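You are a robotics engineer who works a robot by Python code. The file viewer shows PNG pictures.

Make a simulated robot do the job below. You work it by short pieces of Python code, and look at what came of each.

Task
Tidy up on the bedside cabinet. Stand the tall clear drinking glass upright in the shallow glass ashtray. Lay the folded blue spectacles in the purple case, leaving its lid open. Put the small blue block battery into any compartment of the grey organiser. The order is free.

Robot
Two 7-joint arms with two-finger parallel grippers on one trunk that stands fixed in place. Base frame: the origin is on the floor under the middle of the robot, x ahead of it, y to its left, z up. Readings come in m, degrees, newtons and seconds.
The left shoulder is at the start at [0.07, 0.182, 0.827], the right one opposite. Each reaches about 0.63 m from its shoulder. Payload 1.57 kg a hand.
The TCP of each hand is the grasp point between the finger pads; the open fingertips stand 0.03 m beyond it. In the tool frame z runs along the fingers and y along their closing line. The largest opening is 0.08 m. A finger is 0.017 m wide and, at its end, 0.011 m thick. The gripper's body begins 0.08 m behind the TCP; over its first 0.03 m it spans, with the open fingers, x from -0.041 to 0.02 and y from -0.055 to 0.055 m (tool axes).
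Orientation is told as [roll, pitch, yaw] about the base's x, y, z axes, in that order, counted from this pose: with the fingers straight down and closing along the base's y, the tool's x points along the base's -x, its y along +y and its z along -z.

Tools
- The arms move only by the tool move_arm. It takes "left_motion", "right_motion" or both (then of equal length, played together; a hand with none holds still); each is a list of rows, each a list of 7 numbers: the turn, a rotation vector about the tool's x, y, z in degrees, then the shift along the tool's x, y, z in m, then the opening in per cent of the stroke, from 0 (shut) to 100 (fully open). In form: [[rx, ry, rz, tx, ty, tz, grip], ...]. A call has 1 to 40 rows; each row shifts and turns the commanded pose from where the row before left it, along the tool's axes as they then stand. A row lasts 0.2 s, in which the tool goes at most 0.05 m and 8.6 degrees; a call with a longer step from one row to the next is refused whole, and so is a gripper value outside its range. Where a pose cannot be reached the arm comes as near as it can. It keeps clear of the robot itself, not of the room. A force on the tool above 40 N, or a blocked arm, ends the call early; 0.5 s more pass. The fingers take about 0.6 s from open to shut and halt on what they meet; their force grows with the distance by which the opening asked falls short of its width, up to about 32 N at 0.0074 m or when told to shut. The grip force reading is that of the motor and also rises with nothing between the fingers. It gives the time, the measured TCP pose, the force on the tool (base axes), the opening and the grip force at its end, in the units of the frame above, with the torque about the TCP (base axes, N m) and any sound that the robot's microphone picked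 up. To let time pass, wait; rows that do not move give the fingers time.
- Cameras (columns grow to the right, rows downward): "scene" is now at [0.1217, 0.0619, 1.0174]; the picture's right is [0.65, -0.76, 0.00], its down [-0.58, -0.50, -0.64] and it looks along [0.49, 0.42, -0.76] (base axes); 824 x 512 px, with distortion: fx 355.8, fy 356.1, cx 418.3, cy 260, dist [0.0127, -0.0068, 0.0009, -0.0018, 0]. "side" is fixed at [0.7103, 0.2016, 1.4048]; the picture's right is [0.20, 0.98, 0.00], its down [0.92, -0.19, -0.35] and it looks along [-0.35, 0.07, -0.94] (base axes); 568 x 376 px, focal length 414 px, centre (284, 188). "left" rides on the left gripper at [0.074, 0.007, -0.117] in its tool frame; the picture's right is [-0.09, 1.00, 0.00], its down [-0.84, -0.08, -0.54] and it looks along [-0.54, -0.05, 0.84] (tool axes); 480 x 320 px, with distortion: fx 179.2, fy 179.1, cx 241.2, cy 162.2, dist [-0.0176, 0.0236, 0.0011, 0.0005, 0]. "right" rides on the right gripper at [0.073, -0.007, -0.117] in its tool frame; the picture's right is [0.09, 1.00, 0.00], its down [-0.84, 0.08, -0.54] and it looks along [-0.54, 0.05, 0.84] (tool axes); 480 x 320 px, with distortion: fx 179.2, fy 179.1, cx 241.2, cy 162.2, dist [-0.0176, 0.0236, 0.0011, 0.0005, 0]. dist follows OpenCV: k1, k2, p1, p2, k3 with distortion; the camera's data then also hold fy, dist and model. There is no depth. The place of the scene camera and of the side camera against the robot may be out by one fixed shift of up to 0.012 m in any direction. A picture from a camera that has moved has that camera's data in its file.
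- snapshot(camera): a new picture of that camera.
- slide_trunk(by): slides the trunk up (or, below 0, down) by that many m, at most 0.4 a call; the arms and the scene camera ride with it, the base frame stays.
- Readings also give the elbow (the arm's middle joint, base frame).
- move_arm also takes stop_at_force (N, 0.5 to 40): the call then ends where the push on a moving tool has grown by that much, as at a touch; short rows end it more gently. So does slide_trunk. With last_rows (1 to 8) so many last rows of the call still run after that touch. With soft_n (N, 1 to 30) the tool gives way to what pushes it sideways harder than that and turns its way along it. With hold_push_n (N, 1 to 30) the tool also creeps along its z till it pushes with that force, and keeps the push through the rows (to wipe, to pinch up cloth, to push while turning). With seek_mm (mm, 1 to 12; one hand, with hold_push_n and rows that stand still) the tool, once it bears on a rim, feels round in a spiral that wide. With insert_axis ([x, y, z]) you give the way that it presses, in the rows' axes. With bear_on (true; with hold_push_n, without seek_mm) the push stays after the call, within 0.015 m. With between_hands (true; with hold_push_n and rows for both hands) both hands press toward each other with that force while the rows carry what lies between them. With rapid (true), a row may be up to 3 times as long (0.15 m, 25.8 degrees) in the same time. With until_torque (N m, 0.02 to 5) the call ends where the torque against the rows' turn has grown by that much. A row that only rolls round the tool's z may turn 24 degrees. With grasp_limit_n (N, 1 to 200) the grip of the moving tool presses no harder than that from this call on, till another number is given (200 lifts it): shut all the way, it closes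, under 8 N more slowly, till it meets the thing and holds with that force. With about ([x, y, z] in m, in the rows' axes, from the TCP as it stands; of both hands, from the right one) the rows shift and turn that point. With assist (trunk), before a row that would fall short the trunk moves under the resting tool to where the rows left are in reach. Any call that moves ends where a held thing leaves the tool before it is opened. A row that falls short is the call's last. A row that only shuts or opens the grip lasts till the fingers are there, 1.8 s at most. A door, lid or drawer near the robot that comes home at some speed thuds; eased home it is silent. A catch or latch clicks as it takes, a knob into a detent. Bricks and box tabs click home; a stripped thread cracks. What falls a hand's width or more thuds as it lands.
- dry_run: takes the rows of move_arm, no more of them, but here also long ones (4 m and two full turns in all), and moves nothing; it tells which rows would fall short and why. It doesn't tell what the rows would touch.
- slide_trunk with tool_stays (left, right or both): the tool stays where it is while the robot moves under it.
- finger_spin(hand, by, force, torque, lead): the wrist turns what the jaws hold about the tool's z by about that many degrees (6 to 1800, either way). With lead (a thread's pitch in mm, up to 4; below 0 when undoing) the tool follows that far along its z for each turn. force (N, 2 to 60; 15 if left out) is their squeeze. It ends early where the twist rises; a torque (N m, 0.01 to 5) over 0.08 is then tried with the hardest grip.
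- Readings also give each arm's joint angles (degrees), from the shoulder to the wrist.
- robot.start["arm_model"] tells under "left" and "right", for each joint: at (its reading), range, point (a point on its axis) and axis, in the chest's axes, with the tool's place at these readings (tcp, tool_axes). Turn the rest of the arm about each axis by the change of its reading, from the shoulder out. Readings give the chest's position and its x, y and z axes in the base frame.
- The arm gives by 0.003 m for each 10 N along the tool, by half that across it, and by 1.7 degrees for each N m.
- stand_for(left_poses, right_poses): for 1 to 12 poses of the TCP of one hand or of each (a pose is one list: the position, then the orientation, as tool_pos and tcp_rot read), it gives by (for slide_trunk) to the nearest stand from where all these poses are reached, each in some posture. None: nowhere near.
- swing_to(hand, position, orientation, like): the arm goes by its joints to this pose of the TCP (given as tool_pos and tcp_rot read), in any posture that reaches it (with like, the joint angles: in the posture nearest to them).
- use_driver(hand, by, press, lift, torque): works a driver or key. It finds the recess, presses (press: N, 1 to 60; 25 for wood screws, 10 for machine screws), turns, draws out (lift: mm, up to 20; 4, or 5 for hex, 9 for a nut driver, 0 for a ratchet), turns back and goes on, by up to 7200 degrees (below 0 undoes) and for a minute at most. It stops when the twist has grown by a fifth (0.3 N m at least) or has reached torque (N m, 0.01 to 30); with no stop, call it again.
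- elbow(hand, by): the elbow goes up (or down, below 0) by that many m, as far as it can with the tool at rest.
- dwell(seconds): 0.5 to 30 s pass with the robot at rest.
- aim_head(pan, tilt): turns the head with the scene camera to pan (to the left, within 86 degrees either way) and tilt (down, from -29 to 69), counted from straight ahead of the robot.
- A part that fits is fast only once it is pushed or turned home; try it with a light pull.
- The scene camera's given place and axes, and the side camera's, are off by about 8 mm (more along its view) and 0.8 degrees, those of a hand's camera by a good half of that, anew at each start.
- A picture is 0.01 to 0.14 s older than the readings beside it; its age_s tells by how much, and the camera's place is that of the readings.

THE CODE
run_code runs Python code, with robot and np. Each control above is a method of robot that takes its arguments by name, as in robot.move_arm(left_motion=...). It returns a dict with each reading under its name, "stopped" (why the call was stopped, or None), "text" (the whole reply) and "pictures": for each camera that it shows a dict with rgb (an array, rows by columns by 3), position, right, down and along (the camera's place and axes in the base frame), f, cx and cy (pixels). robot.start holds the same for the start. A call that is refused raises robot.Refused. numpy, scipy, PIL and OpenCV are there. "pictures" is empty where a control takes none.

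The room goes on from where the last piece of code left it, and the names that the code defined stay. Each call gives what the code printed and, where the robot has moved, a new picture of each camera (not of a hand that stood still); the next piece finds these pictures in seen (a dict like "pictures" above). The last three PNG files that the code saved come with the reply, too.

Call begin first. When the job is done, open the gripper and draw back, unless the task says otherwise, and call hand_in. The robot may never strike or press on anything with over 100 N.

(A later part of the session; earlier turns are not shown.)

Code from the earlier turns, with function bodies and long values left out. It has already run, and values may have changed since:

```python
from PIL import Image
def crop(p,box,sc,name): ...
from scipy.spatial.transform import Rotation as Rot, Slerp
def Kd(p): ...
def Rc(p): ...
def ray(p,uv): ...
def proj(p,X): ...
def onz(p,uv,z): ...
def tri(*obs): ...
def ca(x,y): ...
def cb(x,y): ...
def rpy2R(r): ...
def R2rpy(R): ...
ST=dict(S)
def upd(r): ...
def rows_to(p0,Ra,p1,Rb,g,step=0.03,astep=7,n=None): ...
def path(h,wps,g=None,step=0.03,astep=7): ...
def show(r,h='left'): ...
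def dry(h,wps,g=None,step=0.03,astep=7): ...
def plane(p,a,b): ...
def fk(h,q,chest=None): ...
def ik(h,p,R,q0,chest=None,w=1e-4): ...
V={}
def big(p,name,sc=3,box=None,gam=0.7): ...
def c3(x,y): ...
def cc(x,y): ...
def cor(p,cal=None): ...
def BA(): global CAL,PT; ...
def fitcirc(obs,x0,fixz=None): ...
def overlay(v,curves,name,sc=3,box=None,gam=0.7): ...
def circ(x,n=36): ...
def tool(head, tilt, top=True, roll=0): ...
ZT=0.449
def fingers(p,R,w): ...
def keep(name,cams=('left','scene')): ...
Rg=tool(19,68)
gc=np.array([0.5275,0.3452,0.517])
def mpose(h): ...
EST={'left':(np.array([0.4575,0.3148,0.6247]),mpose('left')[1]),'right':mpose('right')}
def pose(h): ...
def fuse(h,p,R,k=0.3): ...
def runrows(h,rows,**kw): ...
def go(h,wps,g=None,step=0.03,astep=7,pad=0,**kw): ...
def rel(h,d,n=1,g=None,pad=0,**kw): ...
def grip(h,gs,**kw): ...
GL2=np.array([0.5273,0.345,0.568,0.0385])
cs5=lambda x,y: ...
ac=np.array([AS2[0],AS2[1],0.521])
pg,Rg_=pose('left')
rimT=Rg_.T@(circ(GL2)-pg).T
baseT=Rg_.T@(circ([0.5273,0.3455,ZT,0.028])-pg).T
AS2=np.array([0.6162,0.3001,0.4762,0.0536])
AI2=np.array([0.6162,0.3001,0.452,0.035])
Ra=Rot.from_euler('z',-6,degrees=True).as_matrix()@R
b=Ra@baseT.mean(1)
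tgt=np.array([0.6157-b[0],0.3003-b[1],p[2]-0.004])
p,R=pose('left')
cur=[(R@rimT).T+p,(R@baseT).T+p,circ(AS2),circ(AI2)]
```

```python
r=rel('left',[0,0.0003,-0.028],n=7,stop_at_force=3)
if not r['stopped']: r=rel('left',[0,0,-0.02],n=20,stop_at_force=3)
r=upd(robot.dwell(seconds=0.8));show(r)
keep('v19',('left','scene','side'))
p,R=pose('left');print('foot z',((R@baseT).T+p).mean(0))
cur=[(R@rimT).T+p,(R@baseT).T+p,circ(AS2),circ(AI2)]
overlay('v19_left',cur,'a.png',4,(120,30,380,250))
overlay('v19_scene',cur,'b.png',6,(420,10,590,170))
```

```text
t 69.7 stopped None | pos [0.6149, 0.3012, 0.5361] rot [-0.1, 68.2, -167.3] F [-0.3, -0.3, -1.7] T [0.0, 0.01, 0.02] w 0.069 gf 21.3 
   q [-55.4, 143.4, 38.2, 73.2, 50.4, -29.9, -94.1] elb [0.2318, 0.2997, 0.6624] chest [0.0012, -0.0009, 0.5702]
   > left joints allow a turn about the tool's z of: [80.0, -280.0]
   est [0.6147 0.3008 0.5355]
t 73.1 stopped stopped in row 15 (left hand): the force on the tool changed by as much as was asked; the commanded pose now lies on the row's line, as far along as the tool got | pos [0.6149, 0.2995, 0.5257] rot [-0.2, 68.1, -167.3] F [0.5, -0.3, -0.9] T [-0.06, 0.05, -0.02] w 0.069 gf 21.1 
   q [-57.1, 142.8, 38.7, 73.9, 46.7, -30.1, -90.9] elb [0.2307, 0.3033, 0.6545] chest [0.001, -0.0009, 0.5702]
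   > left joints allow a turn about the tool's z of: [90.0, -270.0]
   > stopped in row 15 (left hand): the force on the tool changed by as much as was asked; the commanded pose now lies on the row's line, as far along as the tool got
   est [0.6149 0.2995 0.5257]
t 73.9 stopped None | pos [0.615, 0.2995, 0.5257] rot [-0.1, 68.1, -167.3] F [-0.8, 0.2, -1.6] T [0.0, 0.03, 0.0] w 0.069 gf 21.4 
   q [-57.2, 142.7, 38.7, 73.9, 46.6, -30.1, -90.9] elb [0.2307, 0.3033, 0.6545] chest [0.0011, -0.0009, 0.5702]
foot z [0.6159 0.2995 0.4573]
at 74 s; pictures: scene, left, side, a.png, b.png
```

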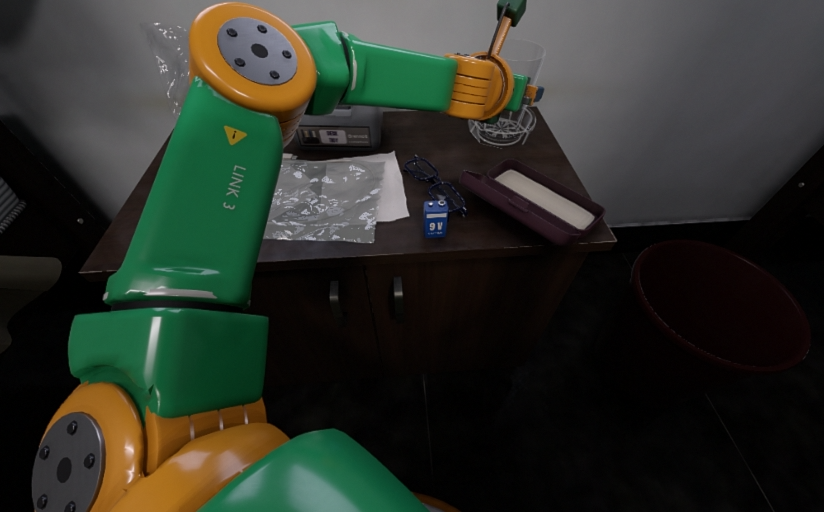

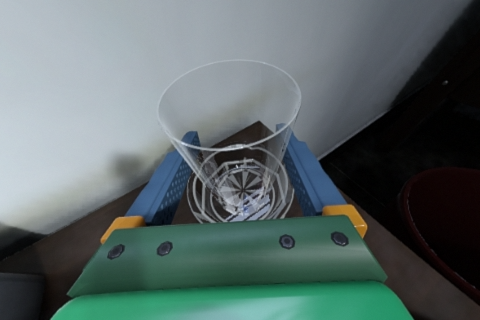

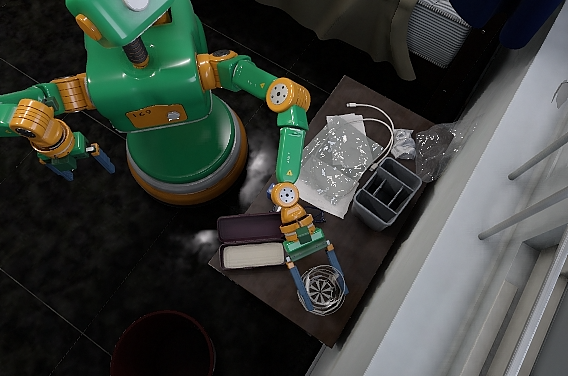

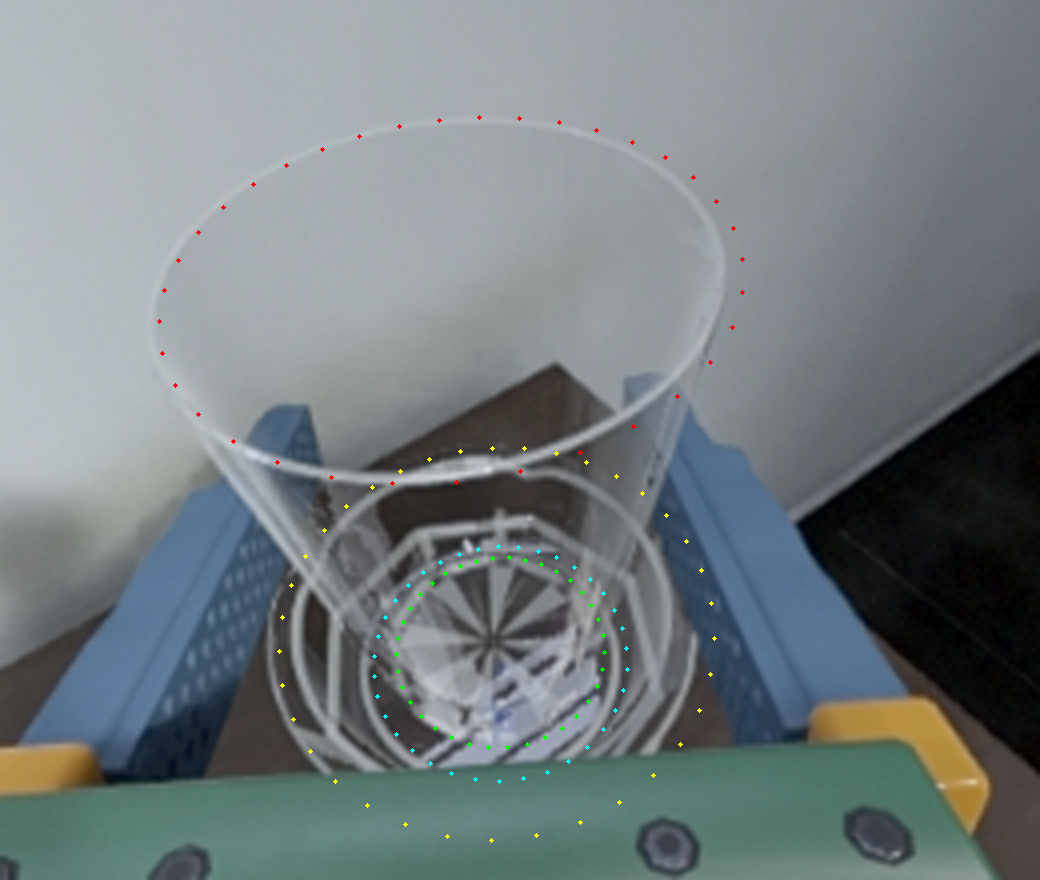

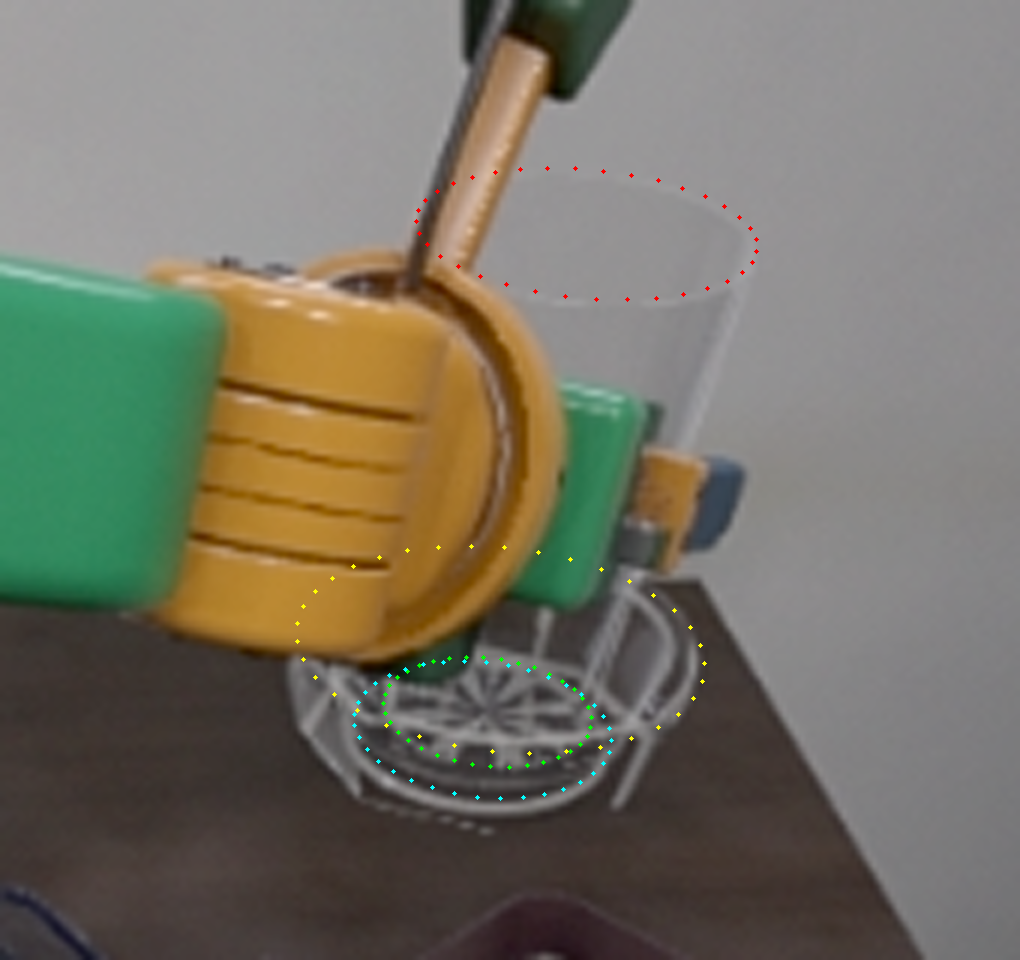

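```python
r=rel('left',[0,0,-0.0008],n=1,pad=6)
```

```text
t 75.4 stopped None | pos [0.6151, 0.2995, 0.5257] rot [-0.1, 68.1, -167.2] F [-0.6, -0.8, -2.0] T [0.0, 0.0, -0.02] w 0.069 gf 21.1 
   q [-57.2, 142.7, 38.7, 73.9, 46.5, -30.1, -90.8] elb [0.2307, 0.3033, 0.6545] chest [0.0011, -0.0009, 0.5702]
   > left joints allow a turn about the tool's z of: [90.0, -270.0]
   est [0.615  0.2995 0.5251]
at 75 s; pictures: scene, side
```

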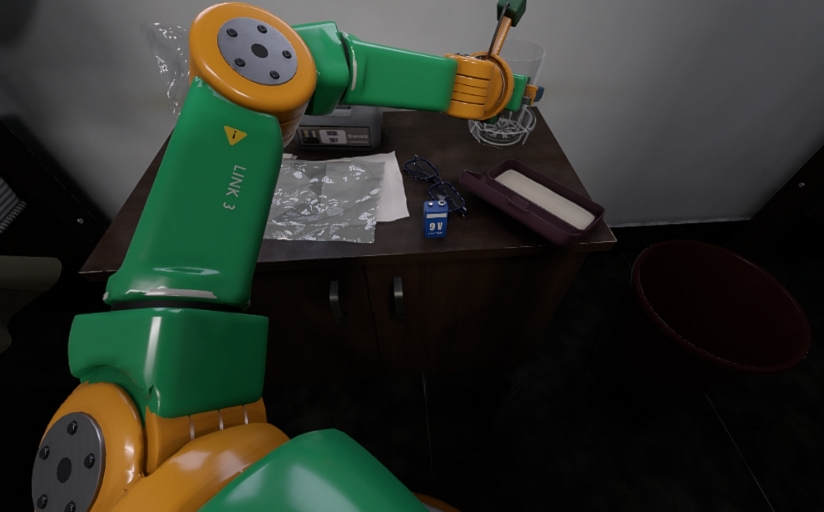

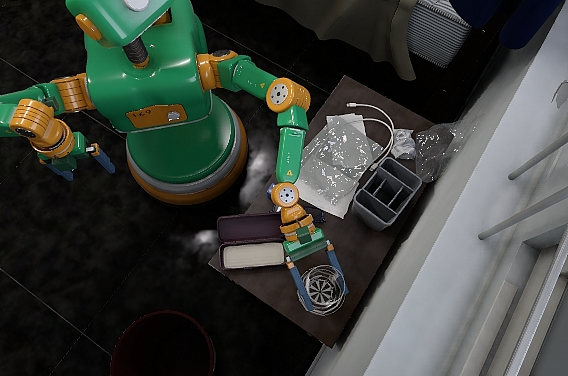

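```python
keep('v20',('scene','side'))
def pair(ks,box,sc,name,gam=0.6):
    ims=[Image.fromarray((255*(V[k]['rgb']/255.)**gam).astype(np.uint8)).crop(box) for k in ks]
    w,h=ims[0].size;o=Image.new('RGB',(w*sc,h*sc*len(ims)))
    for i,im in enumerate(ims):o.paste(im.resize((w*sc,h*sc),Image.BICUBIC),(0,i*h*sc))
    o.save(name)
pair(['v18_scene','v20_scene'],(390,140,630,260),5,'a.png')
pair(['v18_side','v20_side'],(200,190,340,280),6,'b.png')
```

```text
at 75 s; pictures: a.png, b.png
```

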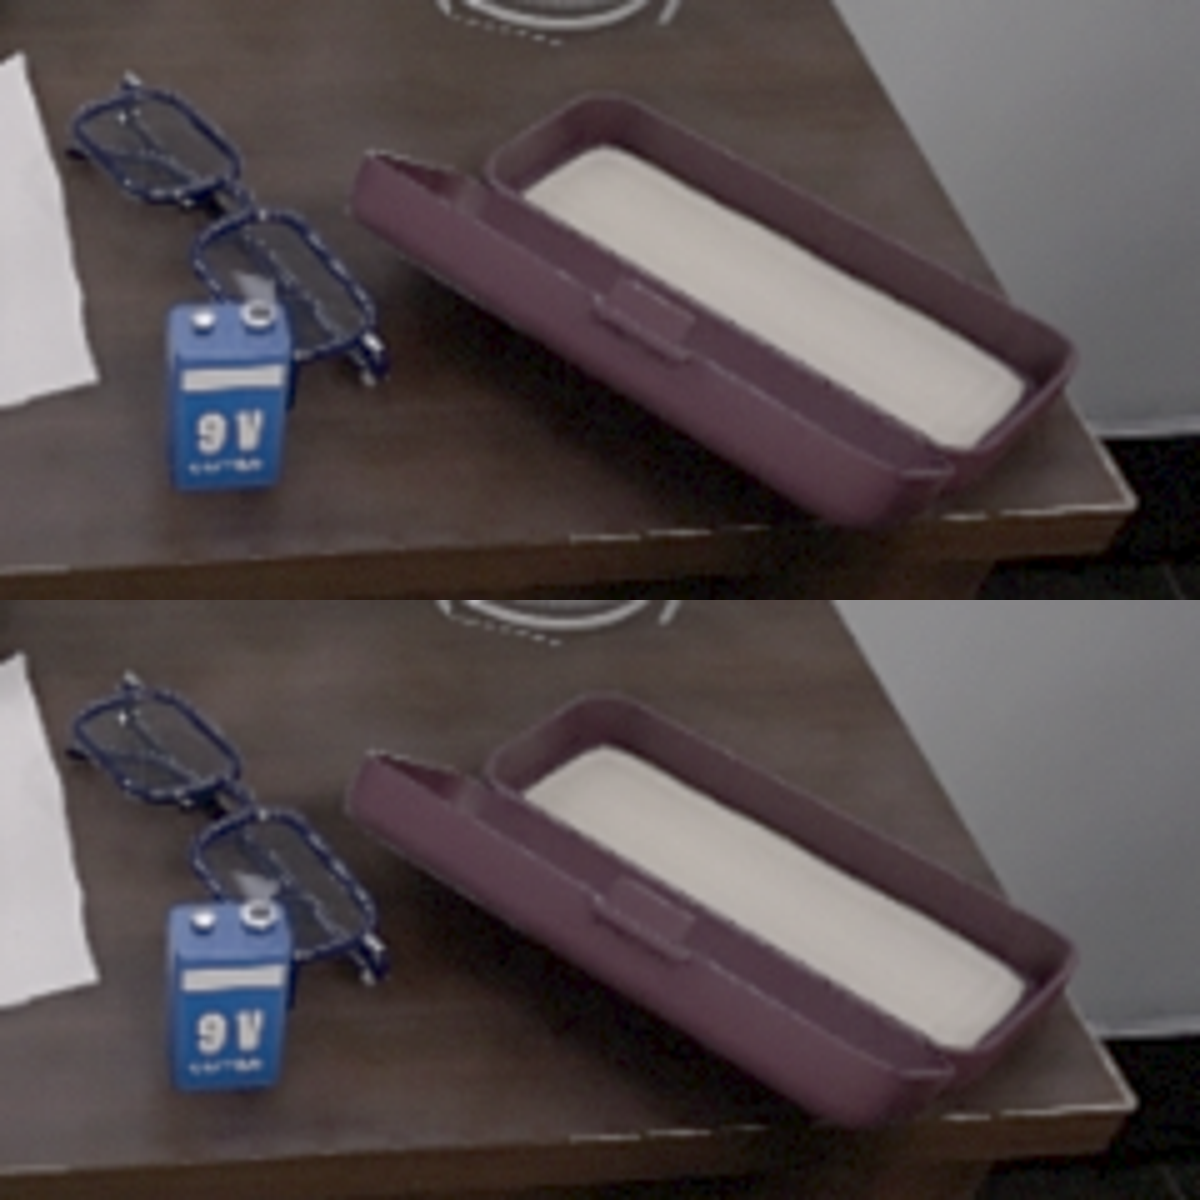

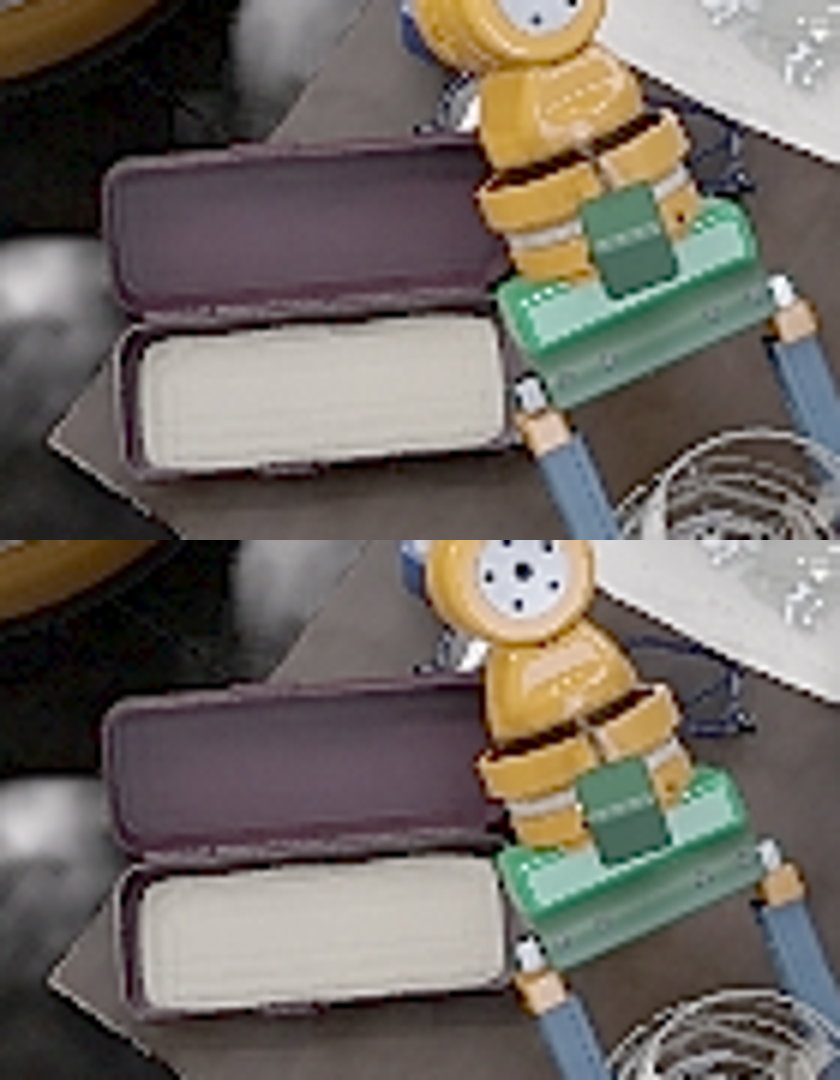

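```python
r=rel('left',[0,0,-0.004],n=8,stop_at_force=4.5)
r=upd(robot.dwell(seconds=0.8));show(r)
```

```text
t 76.8 stopped stopped in row 4 (left hand): the force on the tool changed by as much as was asked; the commanded pose now lies on the row's line, as far along as the tool got | pos [0.6152, 0.2995, 0.5255] rot [0.3, 68.1, -167.0] F [-0.7, -0.3, -1.1] T [-0.01, -0.02, 0.01] w 0.069 gf 21.0 
   q [-57.2, 142.8, 38.6, 73.7, 46.9, -29.8, -90.9] elb [0.2307, 0.3033, 0.6545] chest [0.001, -0.0009, 0.5702]
   > left joints allow a turn about the tool's z of: [90.0, -270.0]
   > stopped in row 4 (left hand): the force on the tool changed by as much as was asked; the commanded pose now lies on the row's line, as far along as the tool got
   est [0.6152 0.2995 0.5255]
t 77.6 stopped None | pos [0.6154, 0.2992, 0.5255] rot [0.3, 68.1, -167.0] F [0.2, 0.4, -1.7] T [0.03, 0.0, 0.02] w 0.069 gf 21.5 
   q [-57.2, 142.9, 38.6, 73.7, 46.9, -29.9, -90.9] elb [0.2307, 0.3033, 0.6545] chest [0.0011, -0.0009, 0.5702]
at 78 s; pictures: scene, side
```

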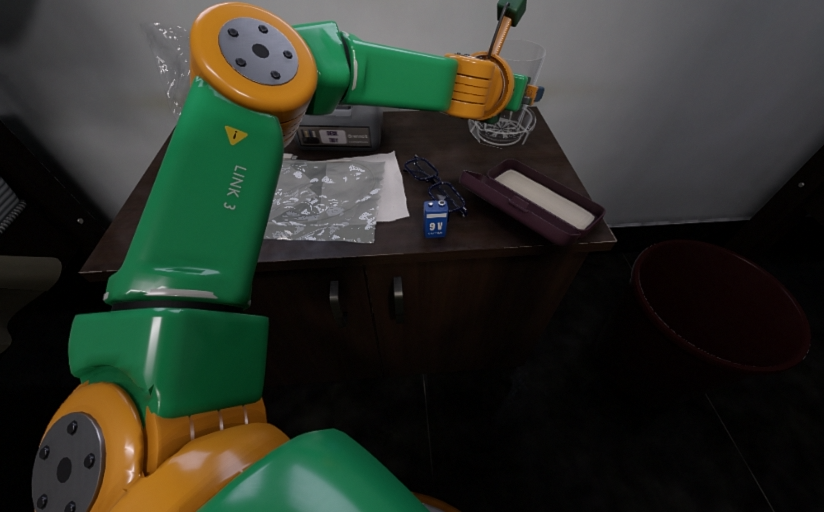

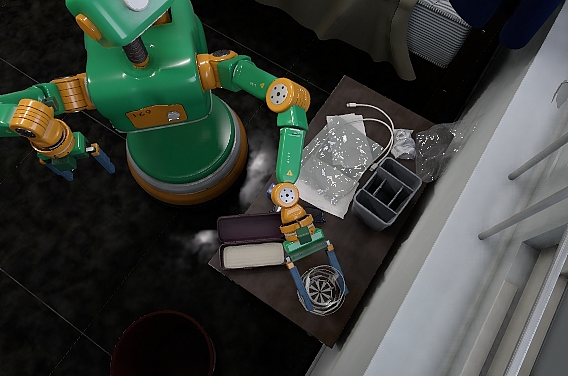

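```python
grip('left',[82,86,90,95,100,100,100])
keep('v21',('left','scene'))
pair(['v19_left','v21_left'],(140,50,340,230),3,'a.png')
```

```text
t 79.1 stopped None | pos [0.616, 0.2996, 0.5243] rot [0.4, 67.9, -166.6] F [-0.1, 0.0, 0.2] T [0.0, 0.01, -0.01] w 0.0799 gf 0.1 
   q [-57.3, 143.2, 38.4, 73.2, 47.7, -29.6, -91.3] elb [0.233, 0.3047, 0.6561] chest [0.0009, -0.0011, 0.5703]
   > left joints allow a turn about the tool's z of: [90.0, -270.0]
   est [0.6154 0.2995 0.5251]
at 79 s; pictures: scene, left, side, a.png
```

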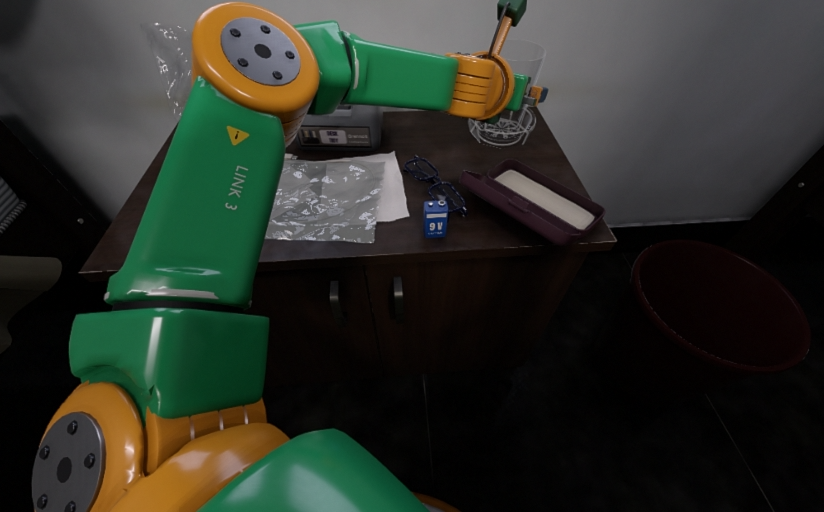

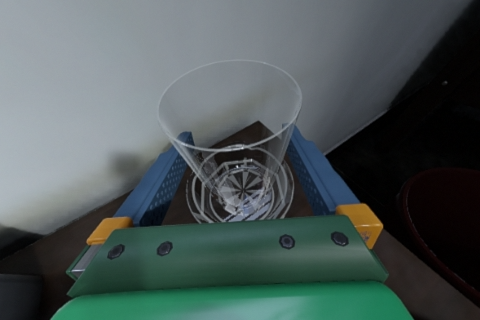

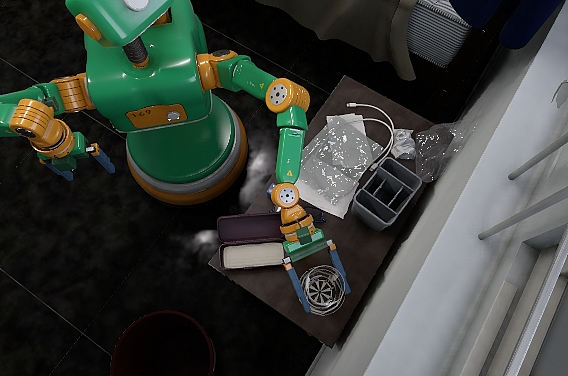

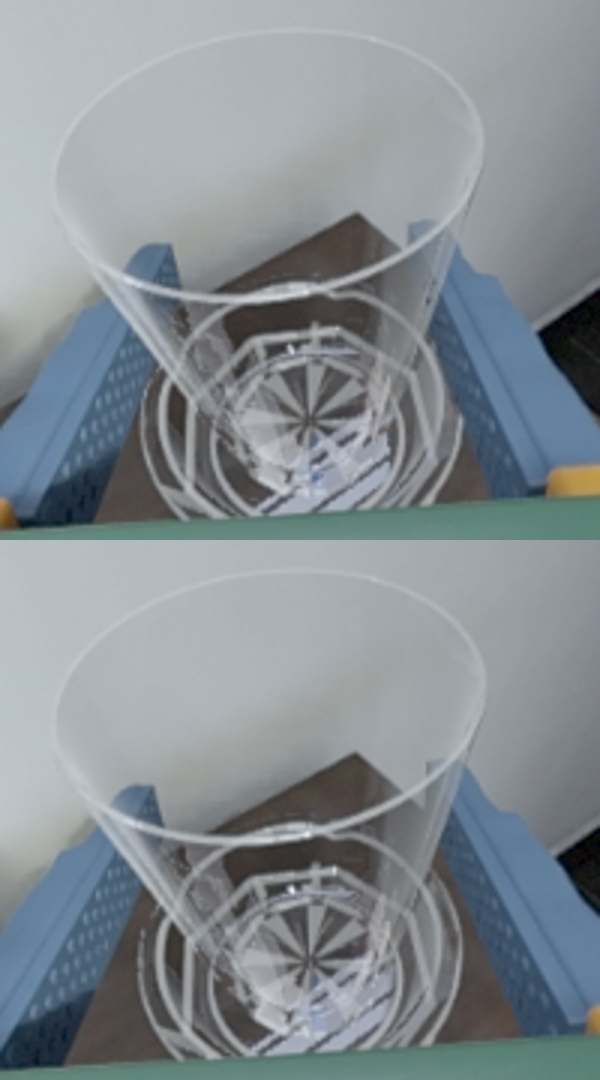

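```python
p,R=pose('left')
rel('left',-R[:,2]*0.05,n=10)
rel('left',-R[:,2]*0.06,n=4)
keep('v22')
go('left',[([0.48,0.28,0.63],tool(20,50))],step=0.025,astep=5)
r=upd(robot.slide_trunk(by=0.11,tool_stays='left'));show(r)
EST['left']=mpose('left')
go('left',[([0.42,0.40,0.63],tool(39,35)),([0.435,0.445,0.60],tool(39,35))],step=0.025,astep=5)
keep('v23',('left','scene','side'))
big(V['v23_left'],'a.png',4,(100,40,380,250));big(V['v22_left'],'b.png',4,(100,0,380,250))
```

```text
t 81.6 stopped None | pos [0.5701, 0.2896, 0.541] rot [0.4, 67.9, -166.6] F [-0.9, -1.3, 0.3] T [0.02, 0.02, -0.03] w 0.0799 gf 0.1 
   q [-45.5, 135.2, 36.7, 93.9, 43.1, -39.9, -87.6] elb [0.1984, 0.3273, 0.6715] chest [0.0008, -0.001, 0.5703]
   > left joints allow a turn about the tool's z of: [100.0, -270.0]
   est [0.5702 0.2894 0.543 ]
t 82.9 stopped None | pos [0.5168, 0.2786, 0.5646] rot [0.4, 67.9, -166.6] F [-0.7, -0.3, 0.2] T [-0.01, 0.0, -0.01] w 0.0799 gf 0.1 
   q [-32.1, 127.2, 35.6, 112.6, 45.6, -51.1, -90.0] elb [0.1599, 0.3469, 0.6823] chest [0.0016, 0.0012, 0.5713]
   > left joints allow a turn about the tool's z of: [100.0, -280.0]
   est [0.5162 0.2775 0.5652]
t 84.8 stopped None | pos [0.4811, 0.2806, 0.6291] rot [-0.1, 50.1, -160.1] F [-0.1, 0.0, -0.1] T [-0.02, -0.02, 0.01] w 0.0799 gf 0.0 
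   q [-22.3, 138.3, 42.8, 91.3, 93.4, -66.8, -122.1] elb [0.1498, 0.3157, 0.7241] chest [0.0015, 0.0011, 0.571]
   > left joints allow a turn about the tool's z of: [50.0, -290.0]
   est [0.4803 0.2802 0.6297]
t 86.9 stopped None | pos [0.4795, 0.2797, 0.6289] rot [-0.1, 50.1, -160.2] F [-0.3, -0.2, -0.8] T [0.0, 0.04, -0.01] w 0.0799 gf 0.1 
   q [-29.8, 131.7, 34.0, 111.3, 70.6, -57.4, -98.0] elb [0.1637, 0.3387, 0.8021] chest [0.0004, 0.001, 0.6781]
t 89.7 stopped None | pos [0.4373, 0.4459, 0.6002] rot [0.1, 34.6, -140.9] F [0.7, -0.6, -0.7] T [0.01, 0.01, 0.0] w 0.0799 gf 0.1 
   q [-26.9, 118.2, 25.1, 83.5, 88.9, -64.4, -128.8] elb [0.1401, 0.3714, 0.7681] chest [0.0003, 0.0014, 0.678]
   > left joints allow a turn about the tool's z of: [40.0, -300.0]
   est [0.4357 0.4453 0.6001]
at 90 s; pictures: scene, right, left, side, a.png, b.png
```

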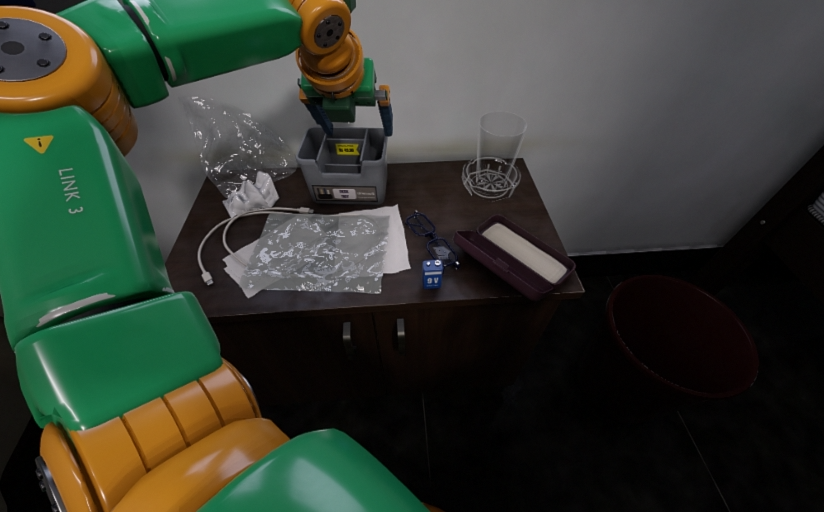

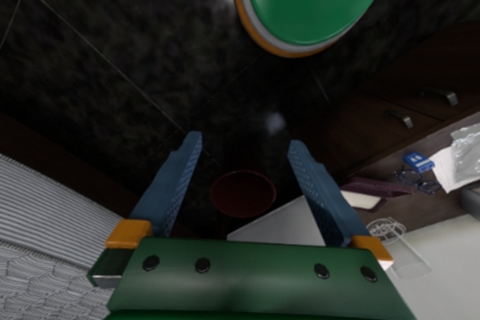

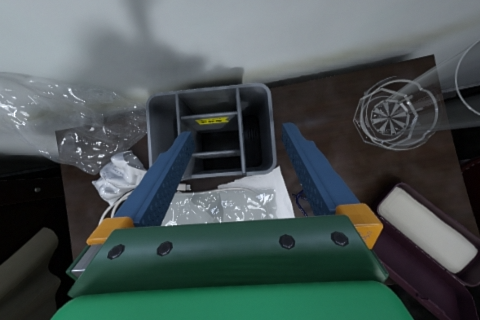

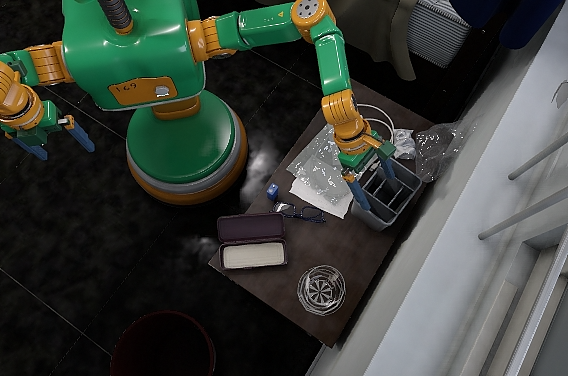

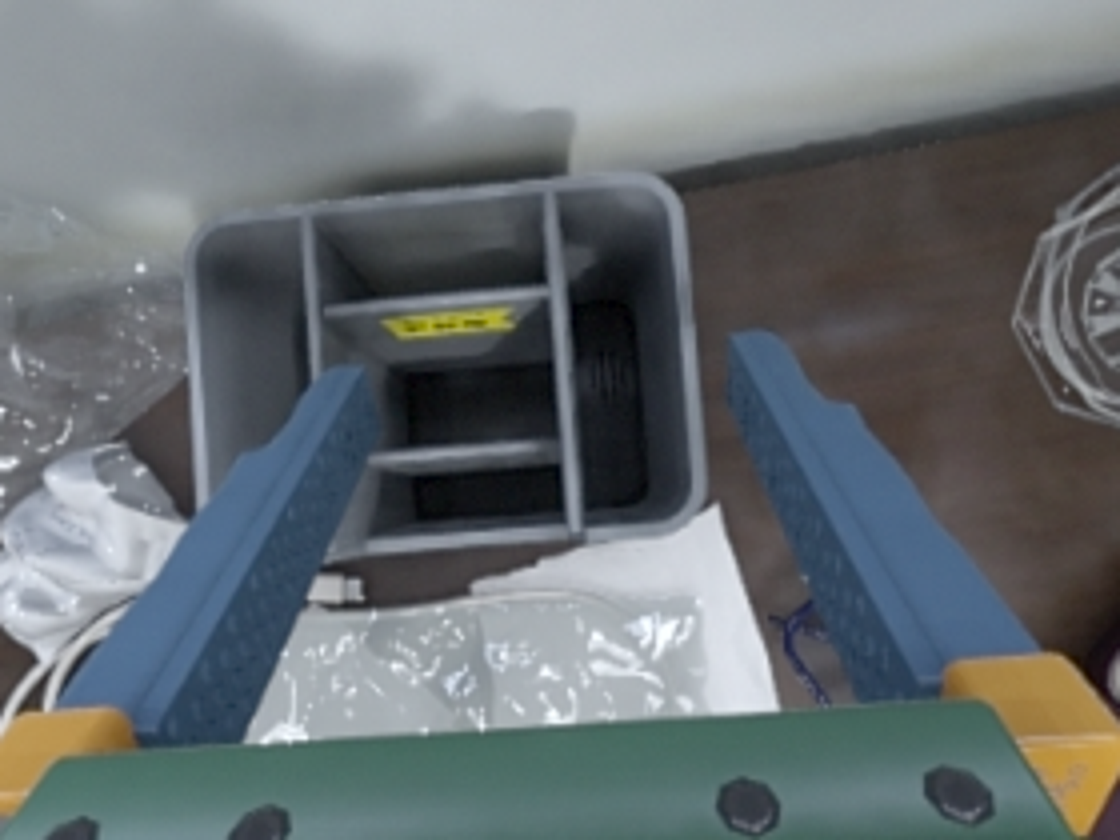

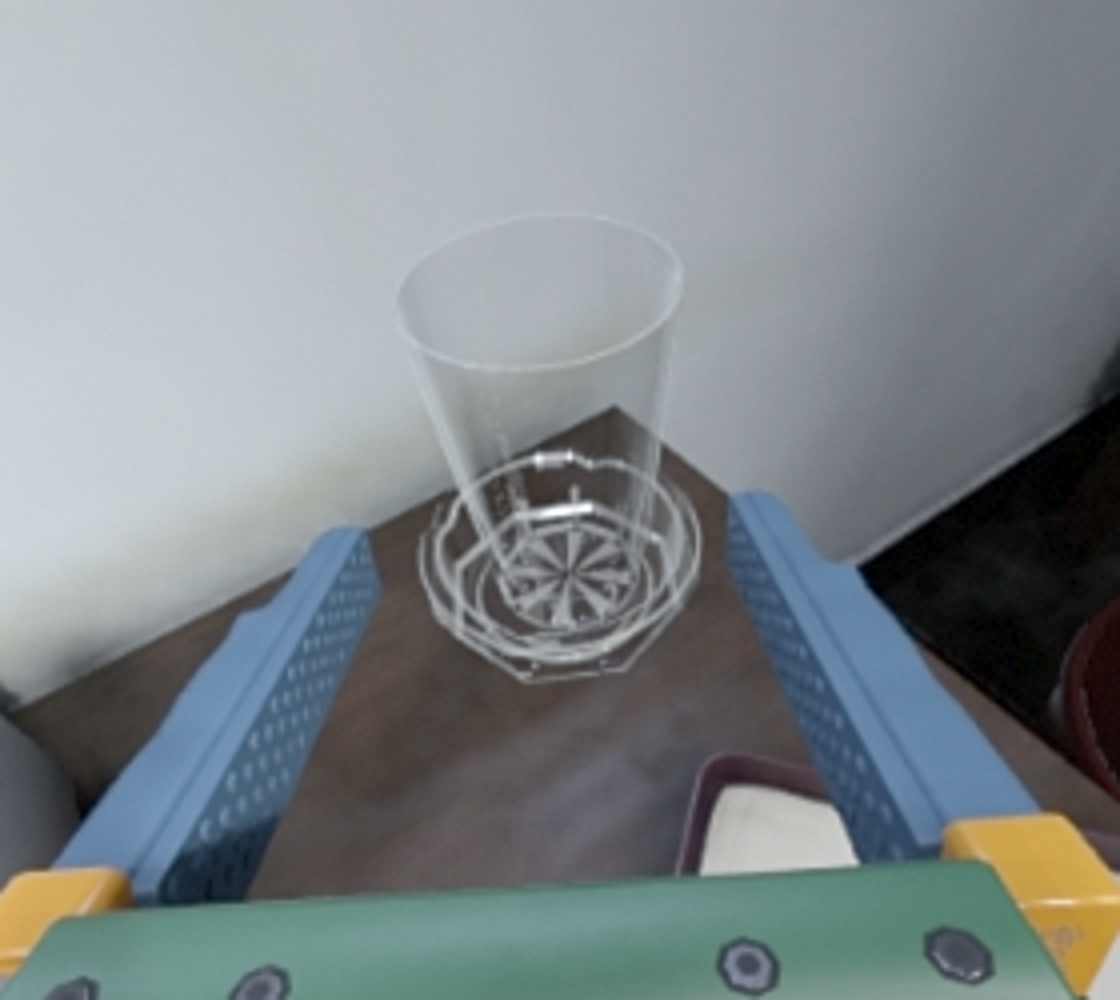

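```python
c23=lambda x,y:(100+x/4-.5,40+y/4-.5)
F={'v23_left':c23,'v13_left':c3,'v1_scene':cc,'s0_scene':ca,'v6_left':c3,'v7_left':c3}
O={'Rdiv back':dict(v23_left=(550,192),v13_left=(378,337),s0_scene=(340,102),v6_left=(595,307)),
'Rdiv front':dict(v23_left=(575,537),s0_scene=(322,234),v6_left=(607,513)),
'Ldiv back':dict(v23_left=(307,215),v13_left=(240,397),s0_scene=(207,99),v6_left=(449,320)),
'Ldiv front':dict(v13_left=(283,588),s0_scene=(172,230)),
'bx L':dict(v23_left=(326,312),v13_left=(262,447),s0_scene=(203,143),v6_left=(461,376)),
'bx R':dict(v23_left=(548,291),v13_left=(388,393),s0_scene=(333,143),v1_scene=(300,139),v6_left=(593,367)),
'fx L':dict(v13_left=(328,530),s0_scene=(202,232)),
'fx R':dict(v23_left=(557,445),v13_left=(420,492),s0_scene=(322,234),v1_scene=(283,240)),
'fw L':dict(v23_left=(365,546),v13_left=(335,583),s0_scene=(190,267)),
'fw R':dict(v23_left=(565,533),s0_scene=(318,270),v1_scene=(283,277))}
OP={k:tri(*[(cor(V[v]),F[v](*q)) for v,q in o.items()]) for k,o in O.items()}
o0=OP['Rdiv front'][0];u=OP['Rdiv back'][0]-o0;u[2]=0;u/=np.linalg.norm(u);w=np.cross([0,0,1],u)
print('head',np.degrees(np.arctan2(u[1],u[0])))
for k,(X,e) in OP.items(): print(k,X,'fwd',round((X-o0)@u,4),'left',round((X-o0)@w,4),e)
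for q in[(408,375),(553,366),(415,478),(558,467),(417,518),(560,510),(575,305),(635,305),(645,500)]:
    X=onz(cor(V['v23_left']),c23(*q),ZT+0.003);print(q,round((X-o0)@u,4),round((X-o0)@w,4))
# finger thickness from the hand picture (left finger, camera-side face)
p=cor(V['v23_left'])
for q in[(363,366),(327,372),(290,420),(265,448),(240,455),(200,520),(130,610),(62,705),(150,735),(732,335),(770,335),(828,400),(855,405),(900,490),(1035,650)]:
    o_,v_=ray(p,c23(*q));o_=p['tR'].T@(o_-p['tp']);v_=p['tR'].T@v_
    print(q,o_+v_*(0.0085-o_[0])/v_[0])
```

```text
head 39.14046192868675
Rdiv back [0.4969 0.4927 0.5425] fwd 0.0941 left 0.0 [0.001  0.0012 0.0007 0.0006]
Rdiv front [0.424  0.4333 0.5416] fwd 0.0 left 0.0 [0.0016 0.0003 0.0016]
Ldiv back [0.4541 0.5468 0.5409] fwd 0.095 left 0.069 [0.0008 0.0014 0.0011 0.0001]
Ldiv front [0.3792 0.4876 0.5417] fwd -0.0004 left 0.0703 [0.0005 0.0005]
bx L [0.4349 0.5299 0.535 ] fwd 0.0695 left 0.068 [0.001  0.0011 0.0003 0.0009]
bx R [0.4742 0.4782 0.539 ] fwd 0.0673 left 0.0031 [0.0012 0.0024 0.0013 0.0006 0.0012]
fx L [0.4044 0.5026 0.5126] fwd 0.0286 left 0.0661 [0.0004 0.0004]
fx R [0.4376 0.4535 0.5203] fwd 0.0233 left 0.0071 [0.0043 0.0068 0.0033 0.0018]
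fw L [0.3823 0.4851 0.5168] fwd 0.0004 left 0.0665 [0.0003 0.0006 0.0004]
fw R [0.4207 0.4358 0.5175] fwd -0.0009 left 0.004 [0.0002 0.0001 0.0003]
(408, 375) 0.0663 0.0651
(553, 366) 0.0646 0.0061
(415, 478) 0.0243 0.0654
(558, 467) 0.0238 0.0074
(417, 518) 0.0081 0.0658
(560, 510) 0.0066 0.008
(575, 305) 0.0884 -0.0048
(635, 305) 0.0862 -0.0288
(645, 500) 0.0078 -0.026
(363, 366) [ 0.0085 -0.0419  0.0326]
(327, 372) [ 0.0085 -0.0498  0.031 ]
(290, 420) [ 0.0085 -0.0509  0.0078]
(265, 448) [ 0.0085 -0.0522 -0.0032]
(240, 455) [ 0.0085 -0.0562 -0.0051]
(200, 520) [ 0.0085 -0.0549 -0.026 ]
(130, 610) [ 0.0085 -0.0557 -0.0468]
(62, 705) [ 0.0085 -0.0555 -0.0629]
(150, 735) [ 0.0085 -0.0424 -0.0682]
(732, 335) [0.0085 0.0414 0.0314]
(770, 335) [0.0085 0.0493 0.0295]
(828, 400) [ 0.0085  0.0516 -0.0033]
(855, 405) [ 0.0085  0.0555 -0.006 ]
(900, 490) [ 0.0085  0.0526 -0.0332]
(1035, 650) [ 0.0085  0.0544 -0.065 ]
at 90 s; pictures: none, as the robot has not moved
```

```python
bc=(PT['ts']+PT['tl'])/2;print(bc)
Rb=tool(136.6,20);Ro=tool(39.1,20)
tipb=np.array([bc[0],bc[1],0.482])+0.004*np.array([-0.726,0.687,0])
tb=tipb-Rb[:,2]*0.03
oc=o0+0.0485*u+0.0345*w
tipo=np.array([oc[0],oc[1],0.485])+0.004*u; to=tipo-Ro[:,2]*0.03
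print(tb,to)
for zc in(0.64,0.66,0.68,0.70,0.72):
    ch=[0.0005,0.001,zc];q=np.array(ST['left_joint angles'])
    q1,e1=ik('left',to,Ro,q,ch);q2,e2=ik('left',tb,Rb,[-45,135,40,80,120,-80,-30],ch);q3,e3=ik('left',tb+[0,0,0.05],Rb,q2,ch)
    print(zc,np.round(q1),round(e1,4),np.round(q2),round(e2,4),np.round(q3),round(e3,4))
dry('left',[([0.41,0.40,0.63],tool(60,20)),([0.38,0.28,0.60],tool(120,20)),(tb+[0,0,0.05],Rb),(tb,Rb)])
```

```text
[0.3672 0.2396 0.4957]
[0.3718 0.2353 0.5102] [0.4349 0.4867 0.5132]
0.64 [ -59.  127.   40.   39.  114.  -71. -162.] 0.0 [ -65.  146.   65.   75.  110. -106.   -8.] 0.0005 [ -60.  146.   70.   72.  110. -114.  -10.] 0.0062
0.66 [ -61.  125.   39.   42.  114.  -67. -160.] 0.0 [ -65.  146.   60.   77.  111. -100.   -8.] 0.0015 [ -65.  146.   73.   72.  107. -114.   -9.] 0.0014
0.68 [ -63.  124.   39.   44.  114.  -64. -159.] 0.0 [-65. 146.  56.  79. 112. -95.  -7.] 0.0037 [ -65.  146.   68.   74.  109. -108.   -8.] 0.0005
0.7 [ -65.  125.   34.   45.  118.  -59. -159.] 0.0 [-65. 146.  51.  82. 113. -89.  -7.] 0.007 [ -65.  146.   63.   76.  110. -103.   -8.] 0.0008
0.72 [ -65.  129.   21.   45.  132.  -51. -162.] 0.0 [-65. 146.  47.  84. 113. -83.  -6.] 0.0114 [-65. 146.  58.  78. 112. -98.  -7.] 0.0024
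every row is in reach
at 90 s; pictures: scene, side
```

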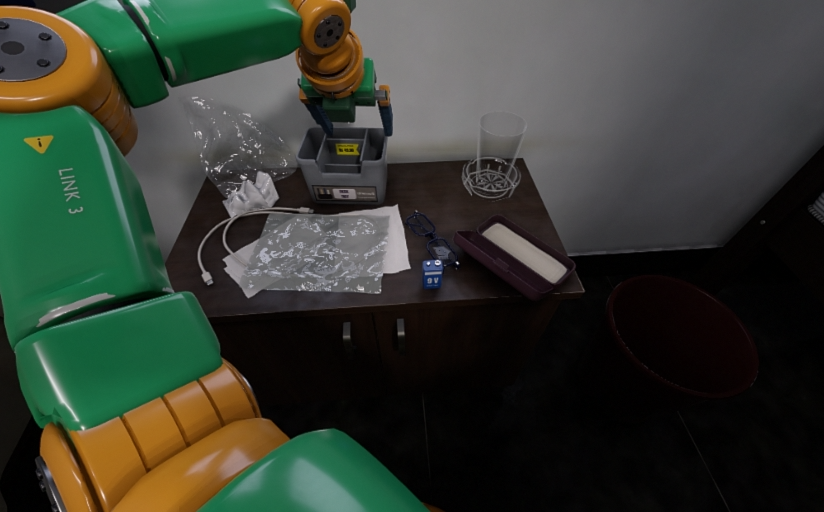

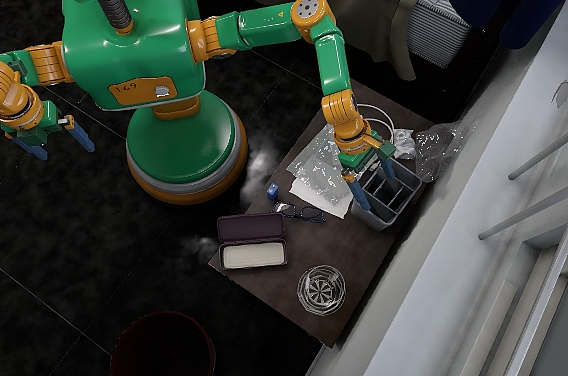

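```python
Rb=tool(-43.4,20,False);Ro=tool(39.1,20,False)
ub=np.array([0.726,-0.687,0])
tipb=np.array([bc[0],bc[1],0.482])+0.003*ub
tb=tipb-Rb[:,2]*0.03
to=tipo-Ro[:,2]*0.03
print(ik('left',to,Ro,[-60,125,39,42,114,-67,20]),ik('left',tb,Rb,[-45,135,40,80,120,-80,-30]))
go('left',[([0.39,0.38,0.64],tool(39,10)),([0.35,0.29,0.60],[0,0,-80]),(tb+[0,0,0.05],Rb)],g=50,step=0.025,astep=6)
keep('v24',('left','scene','side'))
def box(c,ax,L,W,z0,z1,n=6):
    ax=np.array(ax,float);ay=np.cross([0,0,1],ax);out=[]
    for z in(z0,z1):
        for s in np.linspace(-.5,.5,n):
            for t in(-.5,.5): out+=[np.r_[c[:2],z]+ax*L*s+ay*W*t,np.r_[c[:2],z]+ax*L*t+ay*W*s]
    return np.array(out)
p,R=pose('left')
overlay('v24_left',[box(bc,ub,0.0265,0.0175,ZT,ZT+0.0455),fingers(p,R,ST['left_grip_width'])],'a.png',6,(150,50,330,220))
```

```text
(array([-62.5525, 124.6131,  38.6884,  44.0936, 113.9125, -63.7601,  20.8686]), np.float64(3.5250050147019363e-07)) (array([-37.9545, 107.2329,  37.2217, 113.6732, 105.4688, -63.0945, -11.0277]), np.float64(4.374109228524468e-06))
t 95.5 stopped None | pos [0.363, 0.2437, 0.5614] rot [0.2, -20.3, -43.6] F [0.0, 0.4, -0.3] T [0.01, 0.04, 0.01] w 0.04 gf 0.0 
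   q [-14.9, 120.8, 16.4, 111.2, 124.0, -59.6, -18.8] elb [0.1206, 0.3651, 0.7885] chest [0.0002, 0.0011, 0.678]
   > left joints allow a turn about the tool's z of: [160.0, -220.0]
   est [0.3622 0.2443 0.5606]
at 95 s; pictures: scene, left, side, a.png
```

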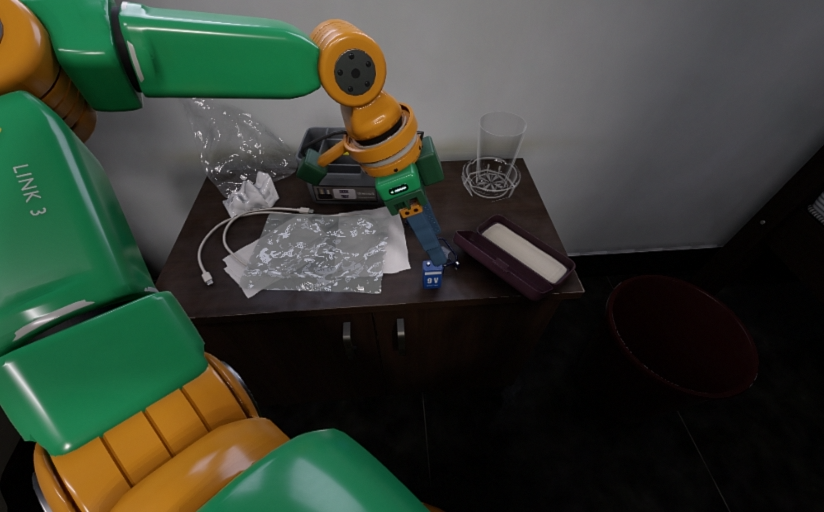

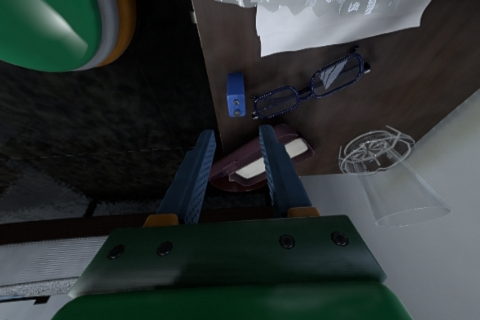

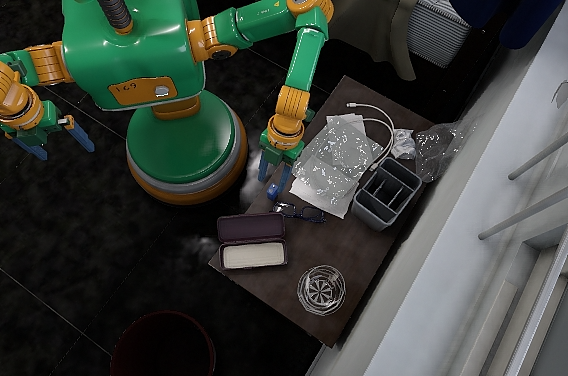

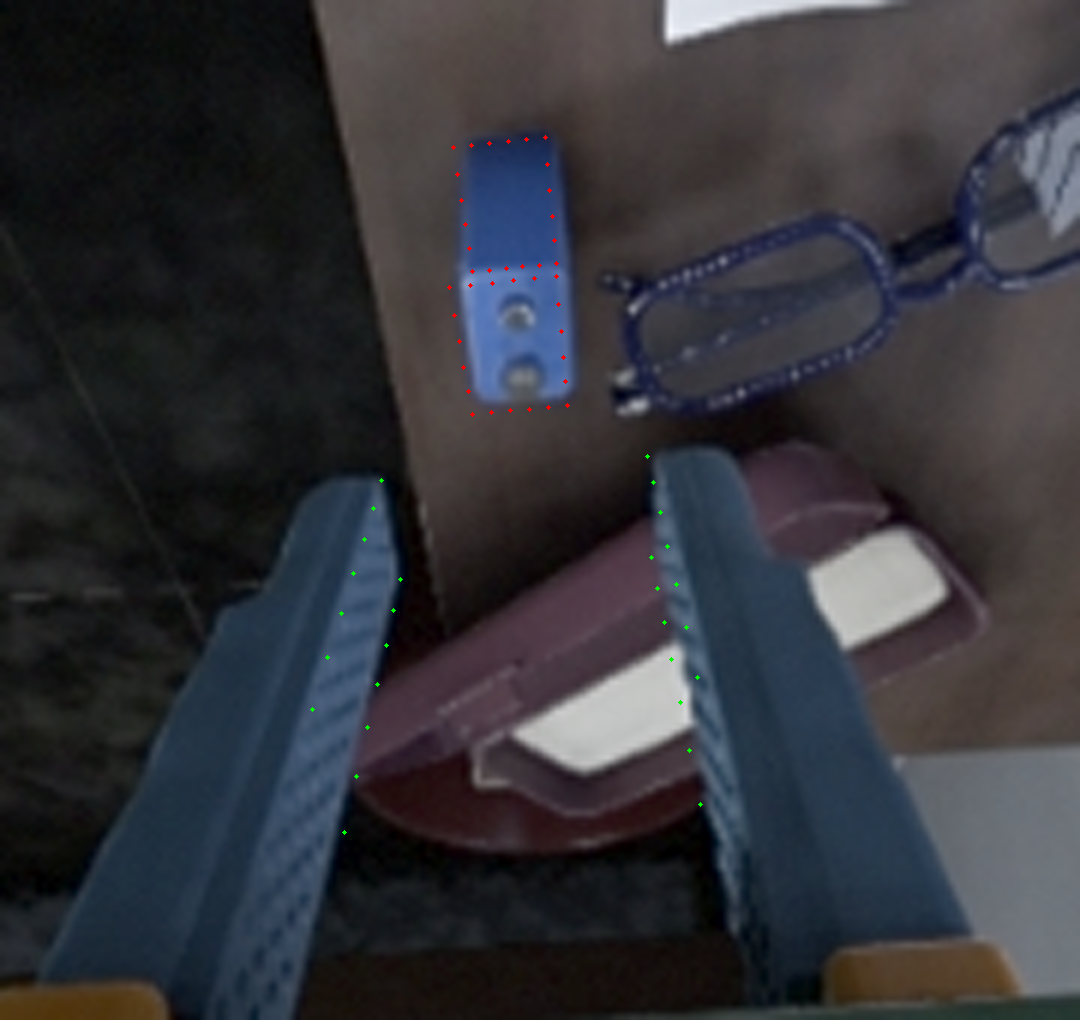

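```python
go('left',[(tb+Rb[:,1]*0.0008,Rb)],g=42,step=0.007,stop_at_force=3)
keep('v25',('left','scene'))
grip('left',[36,30,25,20,0,0],grasp_limit_n=18)
keep('v26',('left','scene'))
p,R=pose('left')
overlay('v26_left',[box(bc,ub,0.0265,0.0175,ZT,ZT+0.0455)],'a.png',6,(170,60,310,200))
overlay('v26_scene',[box(bc,ub,0.0265,0.0175,ZT,ZT+0.0455)],'b.png',8,(380,200,490,310))
```

```text
t 97.9 stopped None | pos [0.3623, 0.2455, 0.5102] rot [0.1, -20.3, -43.6] F [0.1, -0.5, -0.1] T [0.02, -0.01, -0.02] w 0.0339 gf 0.1 
   q [-22.9, 119.7, 12.3, 114.2, 117.2, -48.1, -17.8] elb [0.1336, 0.3691, 0.7771] chest [0.0015, 0.001, 0.6819]
   > left joints allow a turn about the tool's z of: [160.0, -220.0]
   est [0.3624 0.2452 0.5102]
t 100.0 stopped None | pos [0.3626, 0.2443, 0.5086] rot [0.3, -20.3, -43.6] F [0.8, 0.0, 2.0] T [0.0, 0.02, 0.0] w 0.0167 gf 19.4 
   q [-22.5, 119.6, 11.8, 114.6, 116.8, -48.0, -17.4] elb [0.1338, 0.3694, 0.7757] chest [0.0013, 0.0009, 0.6819]
   > left joints allow a turn about the tool's z of: [160.0, -220.0]
   est [0.3625 0.245  0.5097]
at 100 s; pictures: scene, left, side, a.png, b.png
```

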